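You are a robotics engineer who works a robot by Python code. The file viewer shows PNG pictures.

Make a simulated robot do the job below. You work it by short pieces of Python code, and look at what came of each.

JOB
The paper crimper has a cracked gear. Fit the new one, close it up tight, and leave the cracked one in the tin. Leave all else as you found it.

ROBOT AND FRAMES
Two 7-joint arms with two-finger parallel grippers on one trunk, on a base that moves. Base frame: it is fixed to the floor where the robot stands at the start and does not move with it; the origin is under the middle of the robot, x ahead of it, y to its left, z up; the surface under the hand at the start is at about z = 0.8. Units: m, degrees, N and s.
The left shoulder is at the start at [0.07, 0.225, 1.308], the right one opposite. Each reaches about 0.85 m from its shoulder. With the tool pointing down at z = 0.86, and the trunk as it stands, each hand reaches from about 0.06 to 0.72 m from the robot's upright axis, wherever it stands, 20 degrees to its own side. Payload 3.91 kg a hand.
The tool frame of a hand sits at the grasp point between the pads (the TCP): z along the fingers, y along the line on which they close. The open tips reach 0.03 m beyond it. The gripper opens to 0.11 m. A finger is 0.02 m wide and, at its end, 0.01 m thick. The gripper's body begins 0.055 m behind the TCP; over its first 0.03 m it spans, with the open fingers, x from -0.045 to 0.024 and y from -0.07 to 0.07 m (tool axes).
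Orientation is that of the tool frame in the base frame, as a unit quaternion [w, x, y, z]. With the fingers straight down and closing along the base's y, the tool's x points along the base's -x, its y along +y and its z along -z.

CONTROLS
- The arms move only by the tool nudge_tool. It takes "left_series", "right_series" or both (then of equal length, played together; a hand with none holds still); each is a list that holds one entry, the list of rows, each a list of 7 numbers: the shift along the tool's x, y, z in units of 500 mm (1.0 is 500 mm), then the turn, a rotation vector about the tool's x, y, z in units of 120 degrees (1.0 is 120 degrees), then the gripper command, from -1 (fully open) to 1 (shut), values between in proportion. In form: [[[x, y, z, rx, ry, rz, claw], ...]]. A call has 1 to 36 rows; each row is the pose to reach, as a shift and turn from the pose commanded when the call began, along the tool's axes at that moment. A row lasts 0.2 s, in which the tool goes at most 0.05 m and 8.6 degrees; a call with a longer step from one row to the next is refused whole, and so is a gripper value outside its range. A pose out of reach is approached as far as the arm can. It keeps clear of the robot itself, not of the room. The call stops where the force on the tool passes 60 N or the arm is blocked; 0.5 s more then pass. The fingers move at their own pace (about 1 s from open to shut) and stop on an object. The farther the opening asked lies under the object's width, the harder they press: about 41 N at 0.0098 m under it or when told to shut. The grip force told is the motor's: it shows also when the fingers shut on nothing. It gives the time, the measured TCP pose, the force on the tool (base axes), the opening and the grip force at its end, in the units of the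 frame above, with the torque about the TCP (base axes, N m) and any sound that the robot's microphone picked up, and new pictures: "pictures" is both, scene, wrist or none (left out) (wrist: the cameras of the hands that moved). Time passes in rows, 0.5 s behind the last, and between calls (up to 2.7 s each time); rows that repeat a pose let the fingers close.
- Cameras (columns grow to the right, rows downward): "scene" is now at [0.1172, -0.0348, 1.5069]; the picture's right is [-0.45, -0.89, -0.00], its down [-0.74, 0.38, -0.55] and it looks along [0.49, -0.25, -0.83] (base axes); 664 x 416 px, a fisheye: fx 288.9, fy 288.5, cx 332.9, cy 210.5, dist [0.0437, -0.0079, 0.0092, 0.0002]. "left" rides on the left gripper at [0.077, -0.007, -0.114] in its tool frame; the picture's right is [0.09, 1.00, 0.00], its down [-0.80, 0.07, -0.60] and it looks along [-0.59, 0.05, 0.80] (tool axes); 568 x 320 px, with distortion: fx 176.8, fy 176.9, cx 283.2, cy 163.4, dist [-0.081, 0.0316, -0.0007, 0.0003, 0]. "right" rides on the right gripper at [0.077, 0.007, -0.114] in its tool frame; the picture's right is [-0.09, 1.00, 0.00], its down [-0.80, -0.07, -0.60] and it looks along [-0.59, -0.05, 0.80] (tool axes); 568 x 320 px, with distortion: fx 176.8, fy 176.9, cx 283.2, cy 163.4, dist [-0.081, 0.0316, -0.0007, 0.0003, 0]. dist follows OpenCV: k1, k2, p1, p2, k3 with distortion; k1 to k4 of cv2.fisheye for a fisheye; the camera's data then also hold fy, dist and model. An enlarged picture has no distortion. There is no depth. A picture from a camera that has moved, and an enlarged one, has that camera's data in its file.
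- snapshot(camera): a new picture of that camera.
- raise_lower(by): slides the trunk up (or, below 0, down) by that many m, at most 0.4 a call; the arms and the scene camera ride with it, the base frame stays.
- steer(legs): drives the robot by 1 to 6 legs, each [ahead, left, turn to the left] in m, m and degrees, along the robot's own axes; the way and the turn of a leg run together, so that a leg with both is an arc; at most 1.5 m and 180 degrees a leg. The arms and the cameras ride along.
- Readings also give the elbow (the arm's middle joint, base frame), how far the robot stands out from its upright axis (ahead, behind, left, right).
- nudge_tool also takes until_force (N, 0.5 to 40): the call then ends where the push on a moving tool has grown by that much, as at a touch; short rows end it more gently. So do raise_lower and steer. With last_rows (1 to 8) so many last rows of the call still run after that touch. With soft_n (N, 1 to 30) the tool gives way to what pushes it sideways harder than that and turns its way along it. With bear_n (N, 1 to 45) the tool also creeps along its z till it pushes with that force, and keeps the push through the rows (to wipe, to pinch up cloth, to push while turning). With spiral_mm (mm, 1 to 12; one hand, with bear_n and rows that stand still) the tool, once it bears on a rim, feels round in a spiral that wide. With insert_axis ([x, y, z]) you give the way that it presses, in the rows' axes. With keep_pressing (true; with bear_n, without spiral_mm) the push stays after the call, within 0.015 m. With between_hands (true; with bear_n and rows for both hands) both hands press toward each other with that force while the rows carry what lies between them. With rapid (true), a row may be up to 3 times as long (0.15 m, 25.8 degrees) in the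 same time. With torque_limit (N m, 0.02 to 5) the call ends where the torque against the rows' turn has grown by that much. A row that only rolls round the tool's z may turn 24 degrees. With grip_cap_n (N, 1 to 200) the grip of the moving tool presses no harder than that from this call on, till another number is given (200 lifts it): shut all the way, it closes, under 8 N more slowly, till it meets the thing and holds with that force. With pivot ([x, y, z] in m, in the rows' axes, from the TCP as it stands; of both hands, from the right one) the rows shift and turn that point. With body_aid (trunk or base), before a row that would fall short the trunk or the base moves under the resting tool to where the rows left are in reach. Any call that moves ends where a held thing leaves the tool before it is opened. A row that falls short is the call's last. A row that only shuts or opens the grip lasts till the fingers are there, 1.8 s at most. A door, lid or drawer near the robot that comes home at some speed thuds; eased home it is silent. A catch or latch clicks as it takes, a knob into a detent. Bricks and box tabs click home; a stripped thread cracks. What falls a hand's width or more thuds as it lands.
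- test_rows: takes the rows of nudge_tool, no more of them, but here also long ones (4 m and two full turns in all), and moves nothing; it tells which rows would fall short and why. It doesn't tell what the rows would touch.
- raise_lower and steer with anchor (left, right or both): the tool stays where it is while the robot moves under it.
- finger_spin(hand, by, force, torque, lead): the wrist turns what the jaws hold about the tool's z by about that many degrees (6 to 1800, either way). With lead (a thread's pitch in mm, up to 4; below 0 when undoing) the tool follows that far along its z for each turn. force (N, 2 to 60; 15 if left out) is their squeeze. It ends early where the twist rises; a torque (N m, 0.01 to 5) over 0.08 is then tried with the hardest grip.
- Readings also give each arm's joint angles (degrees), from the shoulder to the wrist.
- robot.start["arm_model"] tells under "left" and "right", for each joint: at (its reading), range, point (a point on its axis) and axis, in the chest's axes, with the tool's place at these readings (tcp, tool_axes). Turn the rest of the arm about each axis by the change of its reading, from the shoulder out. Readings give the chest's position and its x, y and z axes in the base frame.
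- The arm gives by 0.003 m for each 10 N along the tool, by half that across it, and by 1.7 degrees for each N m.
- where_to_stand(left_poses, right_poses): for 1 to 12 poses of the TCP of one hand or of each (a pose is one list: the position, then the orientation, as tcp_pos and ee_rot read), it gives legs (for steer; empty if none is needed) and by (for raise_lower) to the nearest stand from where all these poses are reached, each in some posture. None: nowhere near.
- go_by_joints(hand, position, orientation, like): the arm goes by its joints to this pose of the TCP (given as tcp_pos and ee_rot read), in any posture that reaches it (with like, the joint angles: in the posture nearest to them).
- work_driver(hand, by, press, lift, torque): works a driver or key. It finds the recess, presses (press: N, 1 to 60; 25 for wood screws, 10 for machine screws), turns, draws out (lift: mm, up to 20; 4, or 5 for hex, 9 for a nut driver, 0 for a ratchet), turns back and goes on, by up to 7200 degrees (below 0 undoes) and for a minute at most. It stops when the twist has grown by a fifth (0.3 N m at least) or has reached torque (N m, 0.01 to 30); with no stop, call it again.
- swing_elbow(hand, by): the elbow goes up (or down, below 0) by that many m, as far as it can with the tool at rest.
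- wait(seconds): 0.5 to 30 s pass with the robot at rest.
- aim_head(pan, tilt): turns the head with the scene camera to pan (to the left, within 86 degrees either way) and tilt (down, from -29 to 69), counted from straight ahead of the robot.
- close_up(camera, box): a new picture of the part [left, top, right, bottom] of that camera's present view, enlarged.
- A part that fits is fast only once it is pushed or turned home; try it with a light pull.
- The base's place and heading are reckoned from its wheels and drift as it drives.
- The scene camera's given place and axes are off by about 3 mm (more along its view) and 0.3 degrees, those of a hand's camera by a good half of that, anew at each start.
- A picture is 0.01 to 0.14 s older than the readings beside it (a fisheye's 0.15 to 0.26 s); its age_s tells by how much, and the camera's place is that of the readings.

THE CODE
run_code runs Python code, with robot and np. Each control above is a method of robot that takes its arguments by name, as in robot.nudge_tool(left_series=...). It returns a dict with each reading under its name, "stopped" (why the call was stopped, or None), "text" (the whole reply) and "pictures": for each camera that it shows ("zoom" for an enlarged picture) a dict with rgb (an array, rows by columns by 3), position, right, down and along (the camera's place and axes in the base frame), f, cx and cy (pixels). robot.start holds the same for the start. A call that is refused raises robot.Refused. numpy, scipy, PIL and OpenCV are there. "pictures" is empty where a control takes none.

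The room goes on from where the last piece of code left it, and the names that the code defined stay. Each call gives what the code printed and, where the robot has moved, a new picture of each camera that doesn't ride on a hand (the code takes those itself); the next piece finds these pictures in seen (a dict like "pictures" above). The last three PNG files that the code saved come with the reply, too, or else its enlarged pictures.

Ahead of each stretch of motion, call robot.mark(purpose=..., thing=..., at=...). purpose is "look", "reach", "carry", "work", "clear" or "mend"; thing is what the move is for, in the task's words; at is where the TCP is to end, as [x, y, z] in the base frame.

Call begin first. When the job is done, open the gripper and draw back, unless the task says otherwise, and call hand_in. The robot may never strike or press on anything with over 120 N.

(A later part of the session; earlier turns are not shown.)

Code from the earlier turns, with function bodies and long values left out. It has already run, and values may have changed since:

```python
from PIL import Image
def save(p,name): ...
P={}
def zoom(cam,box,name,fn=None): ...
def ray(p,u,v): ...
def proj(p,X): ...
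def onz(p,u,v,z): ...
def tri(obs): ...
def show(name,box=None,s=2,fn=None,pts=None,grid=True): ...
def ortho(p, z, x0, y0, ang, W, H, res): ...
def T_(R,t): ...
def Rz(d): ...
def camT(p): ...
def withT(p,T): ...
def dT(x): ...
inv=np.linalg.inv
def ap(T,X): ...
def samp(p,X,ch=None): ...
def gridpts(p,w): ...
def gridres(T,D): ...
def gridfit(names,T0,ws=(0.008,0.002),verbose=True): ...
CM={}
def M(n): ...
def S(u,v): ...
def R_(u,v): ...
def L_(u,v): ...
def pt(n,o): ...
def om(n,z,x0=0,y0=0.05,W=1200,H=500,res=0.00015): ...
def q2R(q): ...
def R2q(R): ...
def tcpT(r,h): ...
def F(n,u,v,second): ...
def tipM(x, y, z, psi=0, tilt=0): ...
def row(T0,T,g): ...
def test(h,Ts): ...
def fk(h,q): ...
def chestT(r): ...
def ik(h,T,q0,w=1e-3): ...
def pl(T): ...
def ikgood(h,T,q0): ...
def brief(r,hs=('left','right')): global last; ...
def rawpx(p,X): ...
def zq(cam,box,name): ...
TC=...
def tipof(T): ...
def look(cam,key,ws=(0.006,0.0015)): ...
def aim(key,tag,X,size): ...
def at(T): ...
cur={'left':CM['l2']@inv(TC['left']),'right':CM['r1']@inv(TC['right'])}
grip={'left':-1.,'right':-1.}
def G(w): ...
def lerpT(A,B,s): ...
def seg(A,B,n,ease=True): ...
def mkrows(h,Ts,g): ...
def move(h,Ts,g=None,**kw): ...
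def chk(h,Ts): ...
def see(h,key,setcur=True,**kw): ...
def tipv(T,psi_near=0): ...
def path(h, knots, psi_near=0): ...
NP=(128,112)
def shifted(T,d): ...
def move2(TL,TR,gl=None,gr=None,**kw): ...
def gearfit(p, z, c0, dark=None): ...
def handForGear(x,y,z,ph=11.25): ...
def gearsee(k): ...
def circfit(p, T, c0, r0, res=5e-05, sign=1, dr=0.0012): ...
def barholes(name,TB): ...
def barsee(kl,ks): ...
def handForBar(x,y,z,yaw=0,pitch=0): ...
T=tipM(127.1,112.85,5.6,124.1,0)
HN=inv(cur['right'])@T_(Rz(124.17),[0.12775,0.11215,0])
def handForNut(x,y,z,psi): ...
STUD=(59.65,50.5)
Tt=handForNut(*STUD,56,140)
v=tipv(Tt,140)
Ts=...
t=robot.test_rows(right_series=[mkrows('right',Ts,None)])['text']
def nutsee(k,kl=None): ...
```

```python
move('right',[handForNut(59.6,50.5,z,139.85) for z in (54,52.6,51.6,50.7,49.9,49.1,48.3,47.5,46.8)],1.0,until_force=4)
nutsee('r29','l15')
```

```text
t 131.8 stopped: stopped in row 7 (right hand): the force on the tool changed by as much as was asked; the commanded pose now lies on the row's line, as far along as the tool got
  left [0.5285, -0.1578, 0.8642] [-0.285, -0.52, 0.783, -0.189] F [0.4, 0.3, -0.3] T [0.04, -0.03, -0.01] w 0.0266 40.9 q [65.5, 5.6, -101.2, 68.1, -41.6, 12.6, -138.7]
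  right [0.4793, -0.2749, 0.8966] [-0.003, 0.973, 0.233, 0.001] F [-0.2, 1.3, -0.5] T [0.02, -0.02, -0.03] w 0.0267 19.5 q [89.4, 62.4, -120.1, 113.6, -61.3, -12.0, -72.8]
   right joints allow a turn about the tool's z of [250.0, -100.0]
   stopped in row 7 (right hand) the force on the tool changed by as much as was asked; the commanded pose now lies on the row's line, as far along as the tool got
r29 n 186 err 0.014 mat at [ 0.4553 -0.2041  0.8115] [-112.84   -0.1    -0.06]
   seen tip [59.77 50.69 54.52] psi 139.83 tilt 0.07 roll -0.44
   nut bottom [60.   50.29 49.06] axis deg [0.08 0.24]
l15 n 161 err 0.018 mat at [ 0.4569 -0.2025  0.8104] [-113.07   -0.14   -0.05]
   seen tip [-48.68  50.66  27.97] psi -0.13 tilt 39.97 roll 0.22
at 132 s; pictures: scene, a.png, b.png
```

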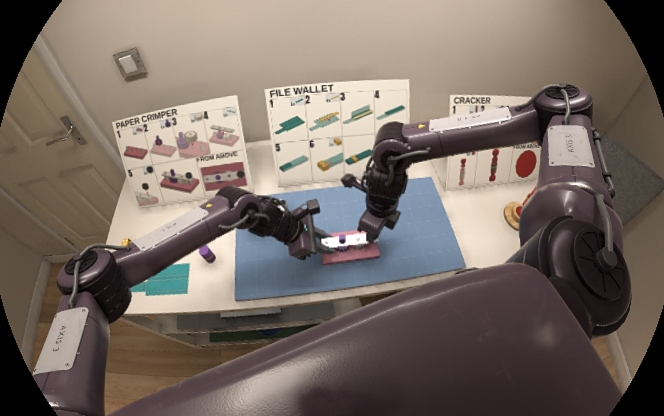

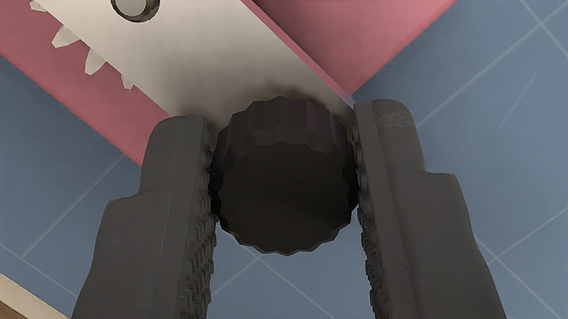

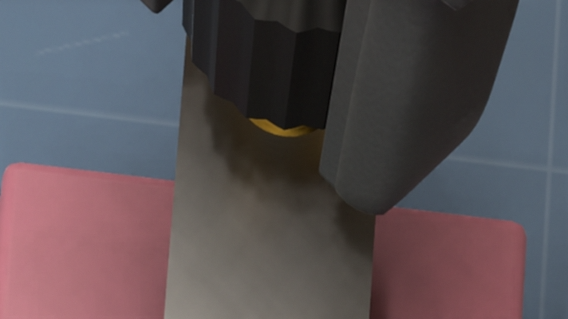

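```python
robot.mark(purpose='work',thing="paper crimper's thumb nut",at=at(handForNut(*STUD,45,0)))
rows=[[0,0,0,0,0,a/120,1.0] for a in np.linspace(0,200,12)[1:].tolist()]
print(robot.test_rows(right_series=[rows])['text'])
r=robot.nudge_tool(right_series=[rows],bear_n=4,torque_limit=0.2);brief(r)
nutsee('r30','l16')
```

```text
every row is in reach
t 134.5 stopped: None
  left [0.5284, -0.1578, 0.8645] [-0.284, -0.52, 0.783, -0.189] F [0.7, 1.1, -1.4] T [0.06, -0.03, 0.02] w 0.0266 40.7 q [65.5, 5.6, -101.2, 68.0, -41.6, 12.7, -138.7]
  right [0.4786, -0.2738, 0.8957] [-0.002, -0.061, 0.998, -0.002] F [-3.7, -0.3, 4.8] T [-0.08, 0.01, 0.04] w 0.0267 19.7 q [68.3, 65.1, -94.4, 112.2, -70.8, -17.6, 123.6]
   right joints allow a turn about the tool's z of [50.0, -300.0]
r30 n 254 err 0.024 mat at [ 0.4565 -0.1985  0.8119] [-112.85    0.      0.04]
   seen tip [59.83 49.93 53.96] psi -60.13 tilt 0.08 roll -0.37
   nut bottom [59.74 50.37 48.5 ] axis deg [-0.1  -0.16]
l16 n 161 err 0.018 mat at [ 0.4569 -0.2024  0.8104] [-113.07   -0.14   -0.06]
   seen tip [-48.68  50.69  28.25] psi -0.11 tilt 39.96 roll 0.16
at 134 s; pictures: scene, a.png, b.png
```

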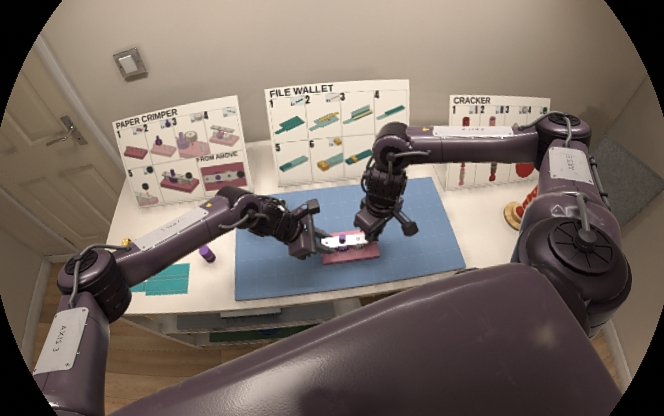

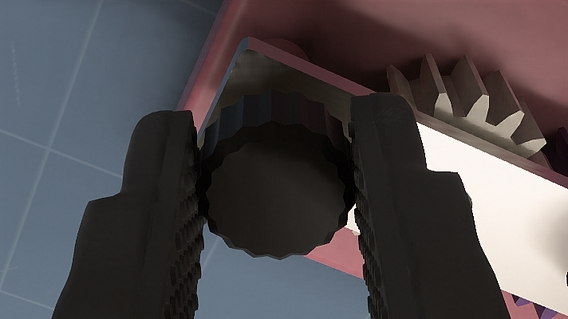

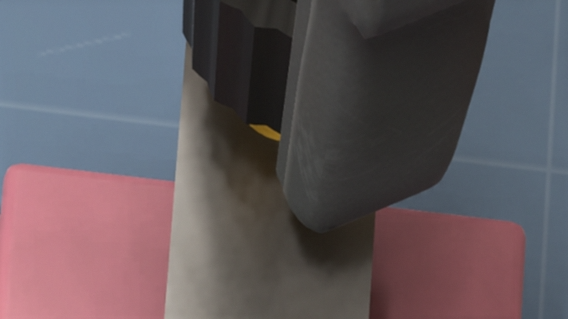

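```python
rows=[[0,0,0,0,0,0,G(36)]]+[[0,0,0,0,0,-a/120,G(36)] for a in np.linspace(0,200,10)[1:].tolist()]
r=robot.nudge_tool(right_series=[rows],grip_cap_n=200);brief(r);grip['right']=G(36)
T=see('right','r31');off=tipv(T)[:2]-STUD;print(off)
if np.linalg.norm(off)<1.2:
    r=robot.finger_spin(hand='right',by=1600,force=20,torque=0.6,lead=1.0);brief(r)
    nutsee('r32','l17')
```

```text
t 138.6 stopped: None
  left [0.5287, -0.1579, 0.8643] [-0.285, -0.52, 0.783, -0.189] F [0.7, 2.9, 0.2] T [0.05, -0.01, 0.01] w 0.0266 41.2 q [65.5, 5.6, -101.2, 68.1, -41.6, 12.6, -138.7]
  right [0.479, -0.2748, 0.8937] [-0.002, 0.972, 0.236, -0.002] F [-0.8, 0.1, 0.6] T [-0.02, -0.04, 0.02] w 0.0359 0.2 q [79.8, 64.0, -108.7, 112.5, -65.5, -14.3, -75.2]
   right joints allow a turn about the tool's z of [250.0, -100.0]
r31 n 180 err 0.014 mat at [ 0.4556 -0.2028  0.8123] [-112.77   -0.03    0.05]
   seen tip [59.97 50.93 51.68] psi 140.13 tilt -0.10 roll -0.47
[0.3244 0.4325]
t 197.7 stopped: None
  left [0.5286, -0.158, 0.8642] [-0.285, -0.518, 0.784, -0.189] F [-0.2, -0.6, 0.7] T [0.03, -0.11, -0.03] w 0.0266 40.9 q [65.6, 5.7, -101.2, 68.3, -41.6, 12.6, -138.7]
  right [0.4783, -0.2744, 0.8918] [0.007, 0.35, 0.937, -0.002] F [0.7, 1.0, -0.7] T [-0.02, -0.02, 0.04] w 0.042 0.0 q [34.7, 61.1, -53.7, 110.3, -83.7, -28.1, 166.3]
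   left_mean force [-0.19, -1.0, -0.24]
   right_mean force [0.61, -1.14, 0.16]
   fingers rolled 1269.0
   strokes 11
r32 n 203 err 0.030 mat at [ 0.4577 -0.2005  0.8122] [-112.81    0.13    0.11]
   seen tip [59.19 50.22 49.71] psi -108.10 tilt -0.79 roll -0.07
   nut bottom [59.47 50.67 44.26] axis deg [-0.17 -0.94]
l17 n 161 err 0.019 mat at [ 0.4555 -0.2007  0.8118] [-113.09   -0.06   -0.02]
   seen tip [-48.62  50.86  27.94] psi -0.19 tilt 39.96 roll 0.11
at 198 s; pictures: scene, a.png, b.png
```

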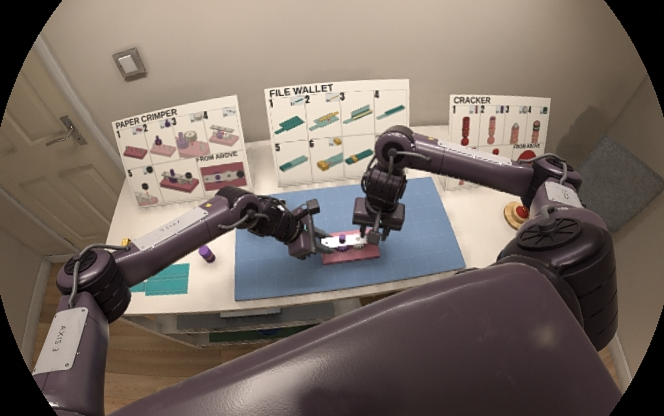

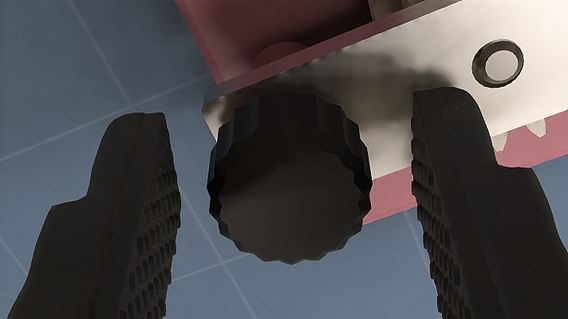

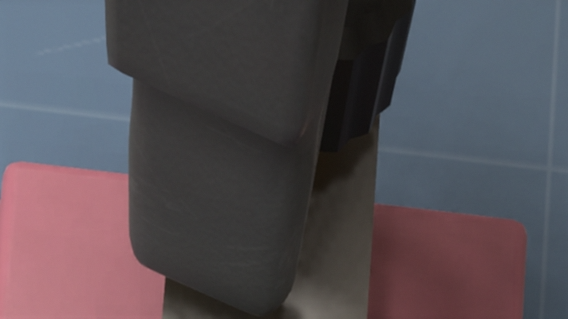

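```python
print(last['text'])
Image.fromarray(np.hstack([(om(n,0.067,0.0596,0.0504,640,640,0.00005)*2.5).clip(0,255).astype(np.uint8) for n in ('r4_n','r32_n')])).save('a.png')
```

```text
clock: 197.7
left_tcp_pos: [0.5286, -0.158, 0.8642]
left_ee_rot: [-0.285, -0.518, 0.784, -0.189]
left_contact_force: [-0.2, -0.6, 0.7]
left_mean force: [-0.19, -1.0, -0.24]
left_ft_torque: [0.03, -0.11, -0.03]
left_grip_width: 0.0266
left_grip_force: 40.9
left_joint angles: [65.6, 5.7, -101.2, 68.3, -41.6, 12.6, -138.7]
left_elbow: [0.4802, 0.2441, 1.1825]
right_tcp_pos: [0.4783, -0.2744, 0.8918]
right_ee_rot: [0.007, 0.35, 0.937, -0.002]
right_contact_force: [0.7, 1.0, -0.7]
right_mean force: [0.61, -1.14, 0.16]
right_ft_torque: [-0.02, -0.02, 0.04]
right_grip_width: 0.042
right_grip_force: 0.0
right_joint angles: [34.7, 61.1, -53.7, 110.3, -83.7, -28.1, 166.3]
right_elbow: [0.2571, -0.4628, 1.1848]
trunk travel left (down, up): [-0.805, 0.135]
robot x, y, heading: [0.1239, 0.0296, -3.8]
stands out: [0.517, 0.265, 0.305, 0.56]
chest position: [0.127, 0.0281, 1.3094]
chest axes: [[0.9975, -0.0702, -0.0039], [0.0702, 0.9975, 0.0018], [0.0037, -0.0021, 1.0]]
head pan, tilt: [-26.9, 56.2]
fingers rolled: 1269.0
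strokes: 11
at 198 s; pictures: a.png
```

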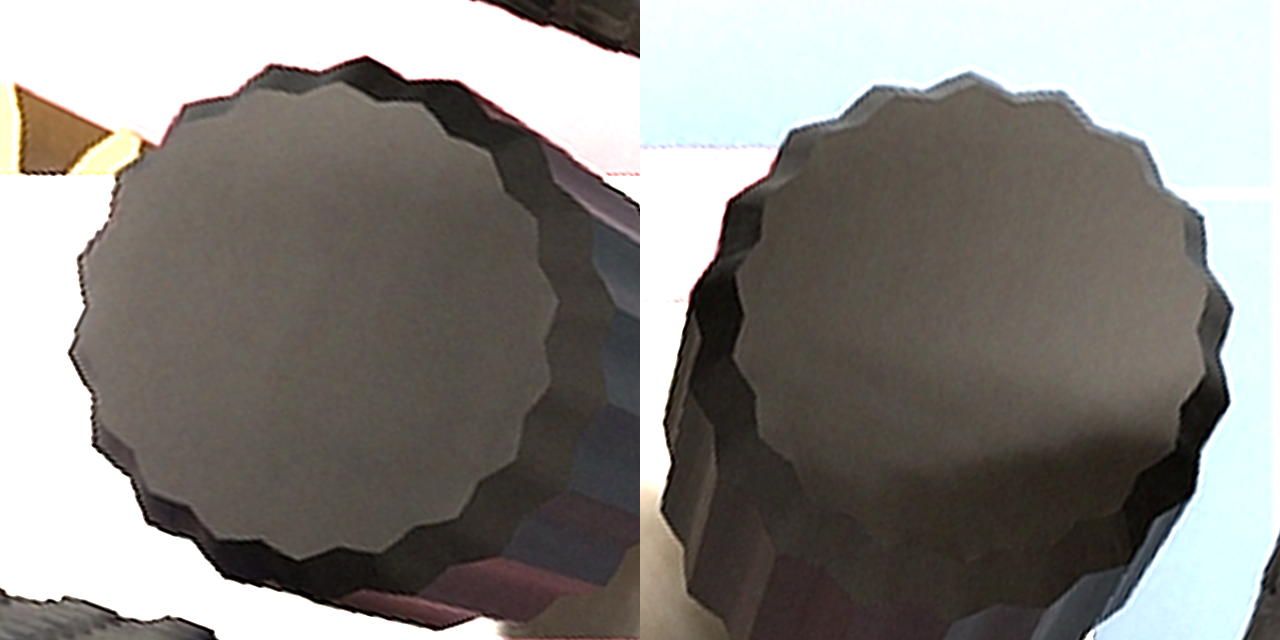

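```python
rows=[[0,0,0,0,0,-a/120,G(36)] for a in np.linspace(0,138,7)[1:].tolist()]
r=robot.nudge_tool(right_series=[rows]);brief(r)
T=see('right','r33');off=tipv(T)[:2]-[60.0,50.5];print(off);aim('r33','n',[60,50,60],60)
if np.linalg.norm(off)<1.5:
    r=robot.finger_spin(hand='right',by=270,force=20,torque=0.6,lead=1.0);brief(r)
    nutsee('r34','l18')
    Image.fromarray(np.hstack([(om(n,0.067,0.0596,0.0504,640,640,0.00005)*2.5).clip(0,255).astype(np.uint8) for n in ('r33_n','r34_n')])).save('c.png')
```

```text
t 199.4 stopped: None
  left [0.5286, -0.158, 0.8642] [-0.285, -0.518, 0.784, -0.189] F [-1.2, -1.5, 1.0] T [-0.04, -0.11, 0.0] w 0.0266 41.2 q [65.5, 5.7, -101.2, 68.1, -41.4, 12.6, -138.8]
  right [0.4784, -0.2748, 0.8895] [0.0, 0.746, -0.665, 0.005] F [1.0, 0.2, -0.1] T [-0.03, -0.01, -0.02] w 0.0362 0.0 q [54.2, 64.7, -78.6, 111.2, -74.7, -22.0, 31.3]
   right joints allow a turn about the tool's z of [140.0, -200.0]
r33 n 214 err 0.027 mat at [ 0.4544 -0.2006  0.8124] [-112.9     0.01   -0.12]
   seen tip [59.78 49.56 48.28] psi 29.70 tilt 0.36 roll -0.50
[-0.2226 -0.935 ]
t 215.7 stopped: it turns too hard, or the strokes slip, at about 0.54 N m
  left [0.5285, -0.1579, 0.8642] [-0.286, -0.519, 0.783, -0.19] F [-0.7, -0.9, 1.0] T [0.01, 0.01, -0.06] w 0.0266 40.8 q [65.4, 5.7, -101.2, 68.0, -41.4, 12.7, -138.9]
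  right [0.478, -0.2752, 0.8897] [0.003, 0.956, -0.293, 0.005] F [0.6, 0.9, 0.2] T [0.02, -0.01, 0.01] w 0.0424 0.0 q [49.6, 64.2, -73.1, 110.8, -76.4, -23.3, -18.8]
   left_mean force [0.12, -1.12, -0.38]
   right_mean force [-0.29, 1.26, -0.13]
   fingers rolled 120.0
   strokes 4
r34 n 233 err 0.021 mat at [ 0.4532 -0.2019  0.8113] [-112.84    0.01    0.01]
   seen tip [60.75 50.15 47.63] psi 78.89 tilt 0.58 roll 0.01
   nut bottom [60.56 49.79 42.17] axis deg [-0.29 -0.37]
l18 n 161 err 0.017 mat at [ 0.4555 -0.2007  0.8119] [-113.09   -0.06   -0.02]
   seen tip [-48.61  50.78  27.95] psi -0.21 tilt 40.06 roll 0.17
at 216 s; pictures: scene, a.png, b.png, c.png
```

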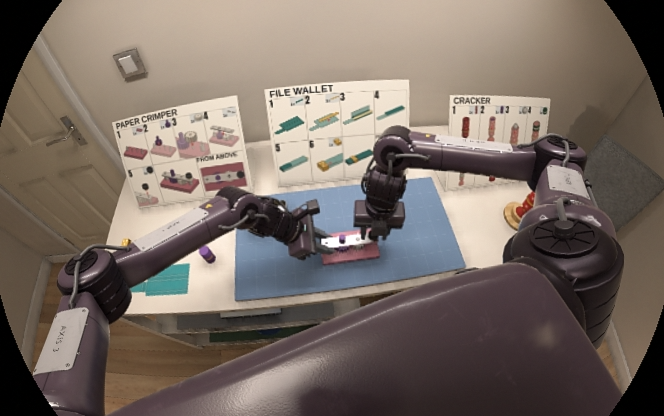

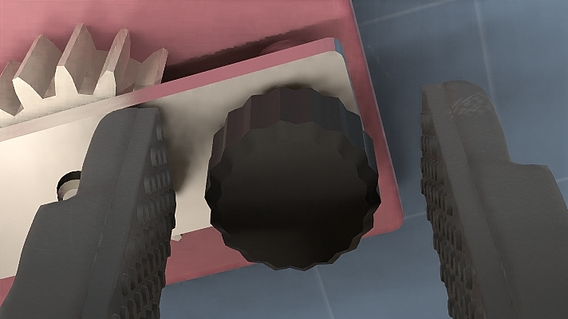

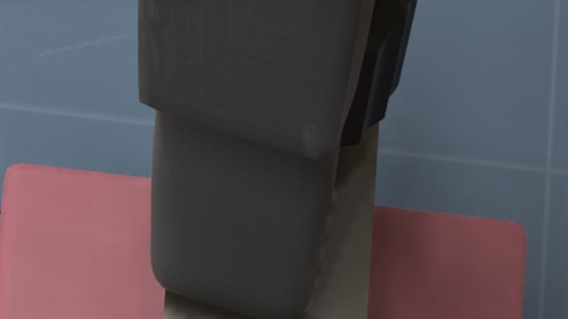

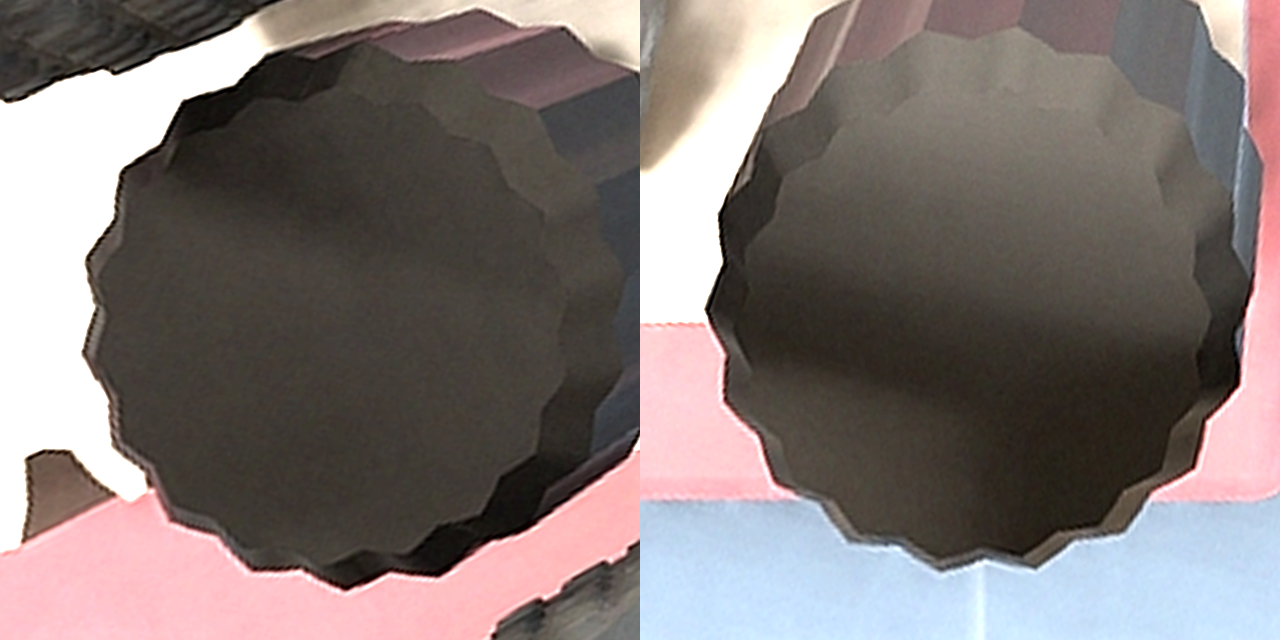

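```python
cur['left']=CM['l18']@inv(TC['left'])
vr=tipv(cur['right'],79)
TL=[cur['left']]+path('left',[(1,-53,50.8,35,-.2,40),(2,-66,50.8,52,-.2,40),(4,-118,42,98,0,40),(7,-195,5,128,0,40),(8,-202,0,130,0,40)])
TR=[cur['right']]+path('right',[(1,vr[0],vr[1],56,79,.5),(2,vr[0]+1,vr[1],78,77,0),(4,95,48,122,66,0),(7,175,35,147,48,0),(8,183,33,150,45,0)],79)
robot.mark(purpose='clear',thing="paper crimper",at=at(TR[-1]))
move2(TL,TR,[G(50)]*3+[G(80)]*6,[G(42)]*3+[G(80)]*6)
look('scene','s12');save(P[aim('s12','c',[0,50,45],150)],'a.png')
Image.fromarray(np.vstack([om(n,0.045,H=600) for n in ('s1_c','s12_c')])).save('b.png')
save(P[aim('s12','t',[-150,130,20],300)],'c.png')
```

```text
every row is in reach
t 218.4 stopped: None
  left [0.5405, 0.0035, 0.9641] [-0.284, -0.519, 0.784, -0.19] F [-0.7, 0.3, 0.6] T [0.01, 0.02, -0.02] w 0.0804 0.1 q [75.2, 38.0, -96.3, 98.9, -50.0, 16.5, -138.4]
  right [0.4151, -0.3829, 0.9932] [0.0, 0.828, -0.56, 0.0] F [1.3, -0.1, -0.6] T [-0.02, 0.01, -0.02] w 0.0796 0.1 q [67.7, 93.5, -79.6, 124.5, -79.3, -5.8, 4.6]
   left joints allow a turn about the tool's z of [60.0, -320.0]
   right joints allow a turn about the tool's z of [160.0, -170.0]
s12 n 424 err 0.034 mat at [ 0.4616 -0.2054  0.8125] [-112.9    -0.25   -0.35]
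at 218 s; pictures: scene, a.png, b.png, c.png
```

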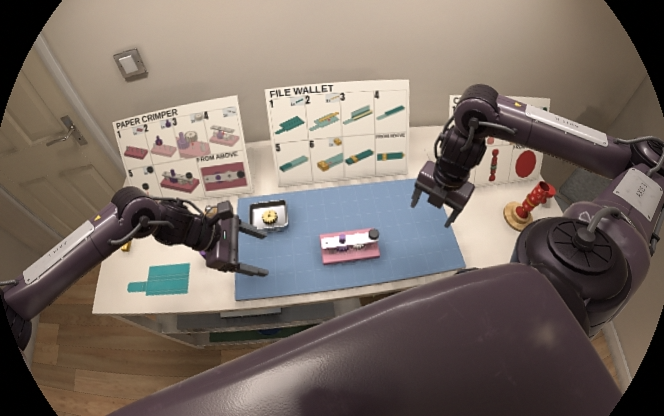

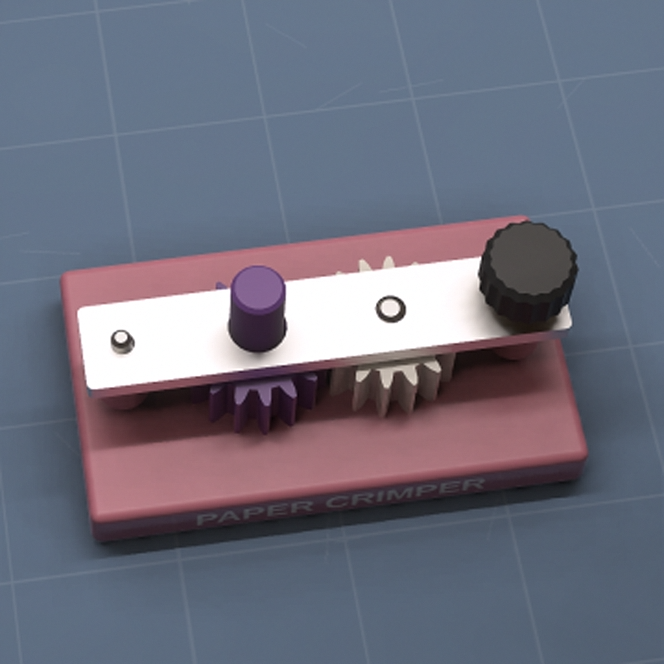

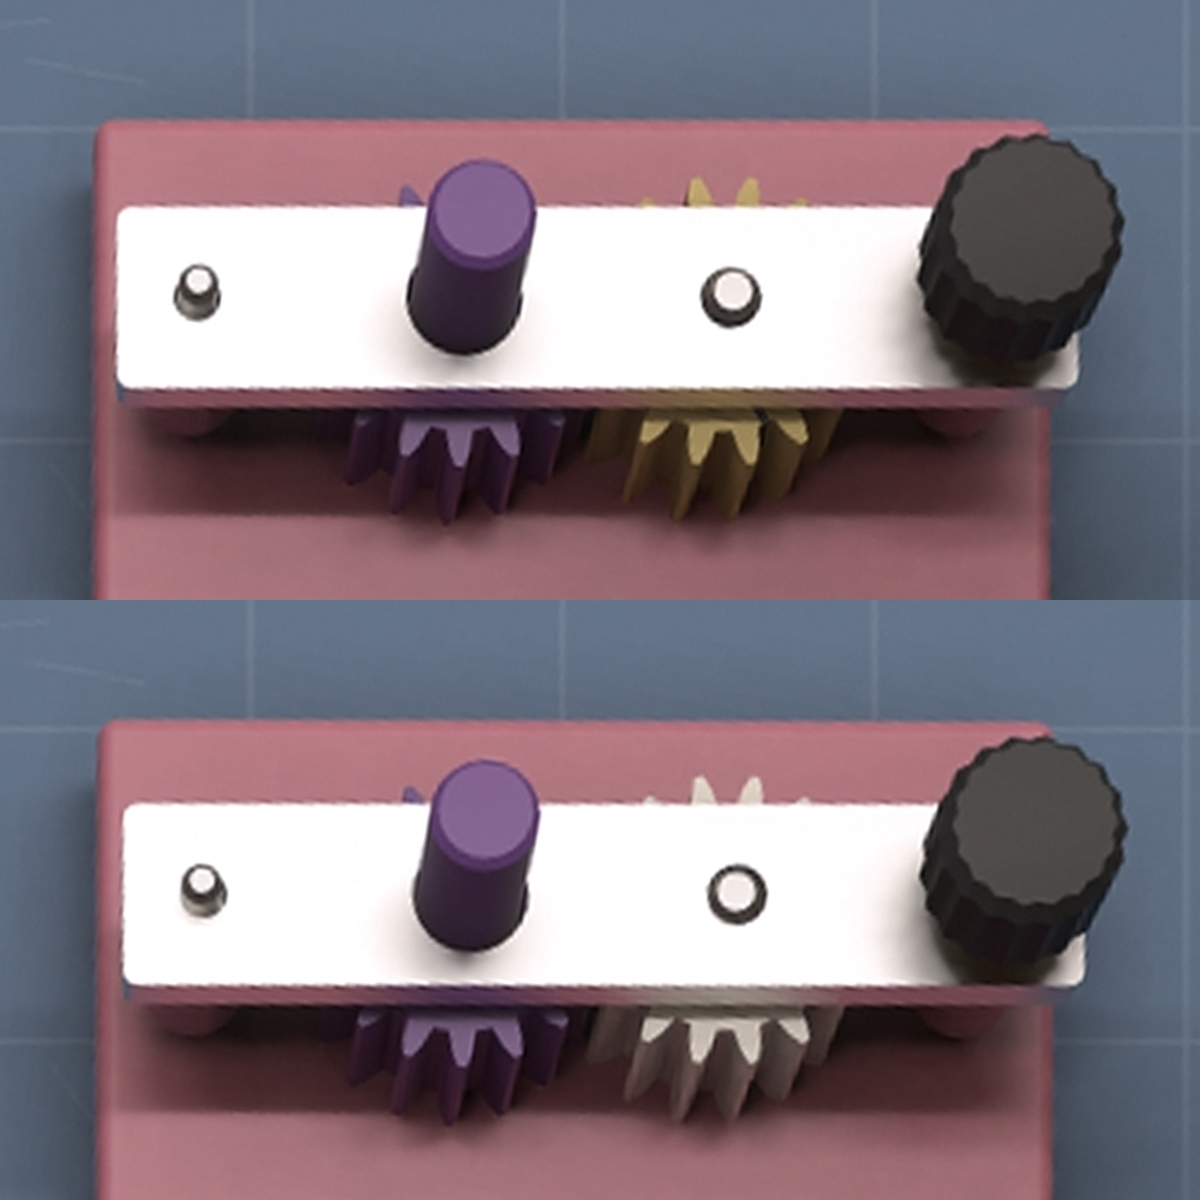

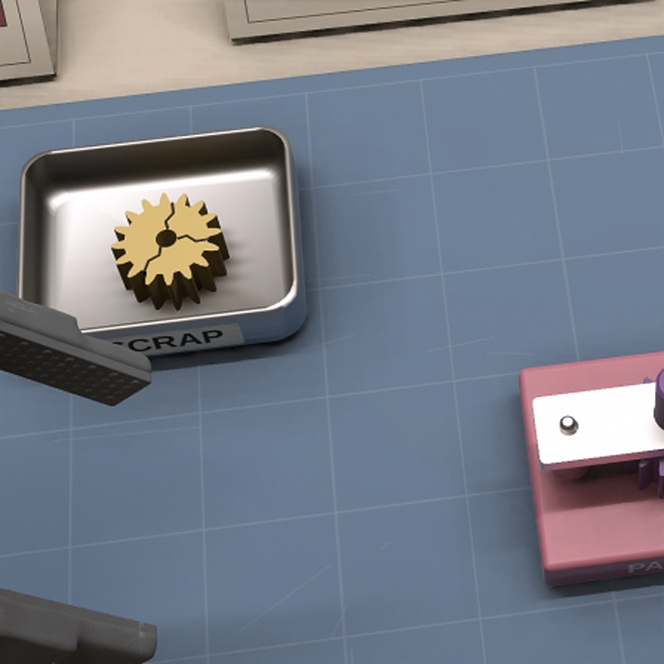

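Request:
hand_in()

```text
Handed in.
```

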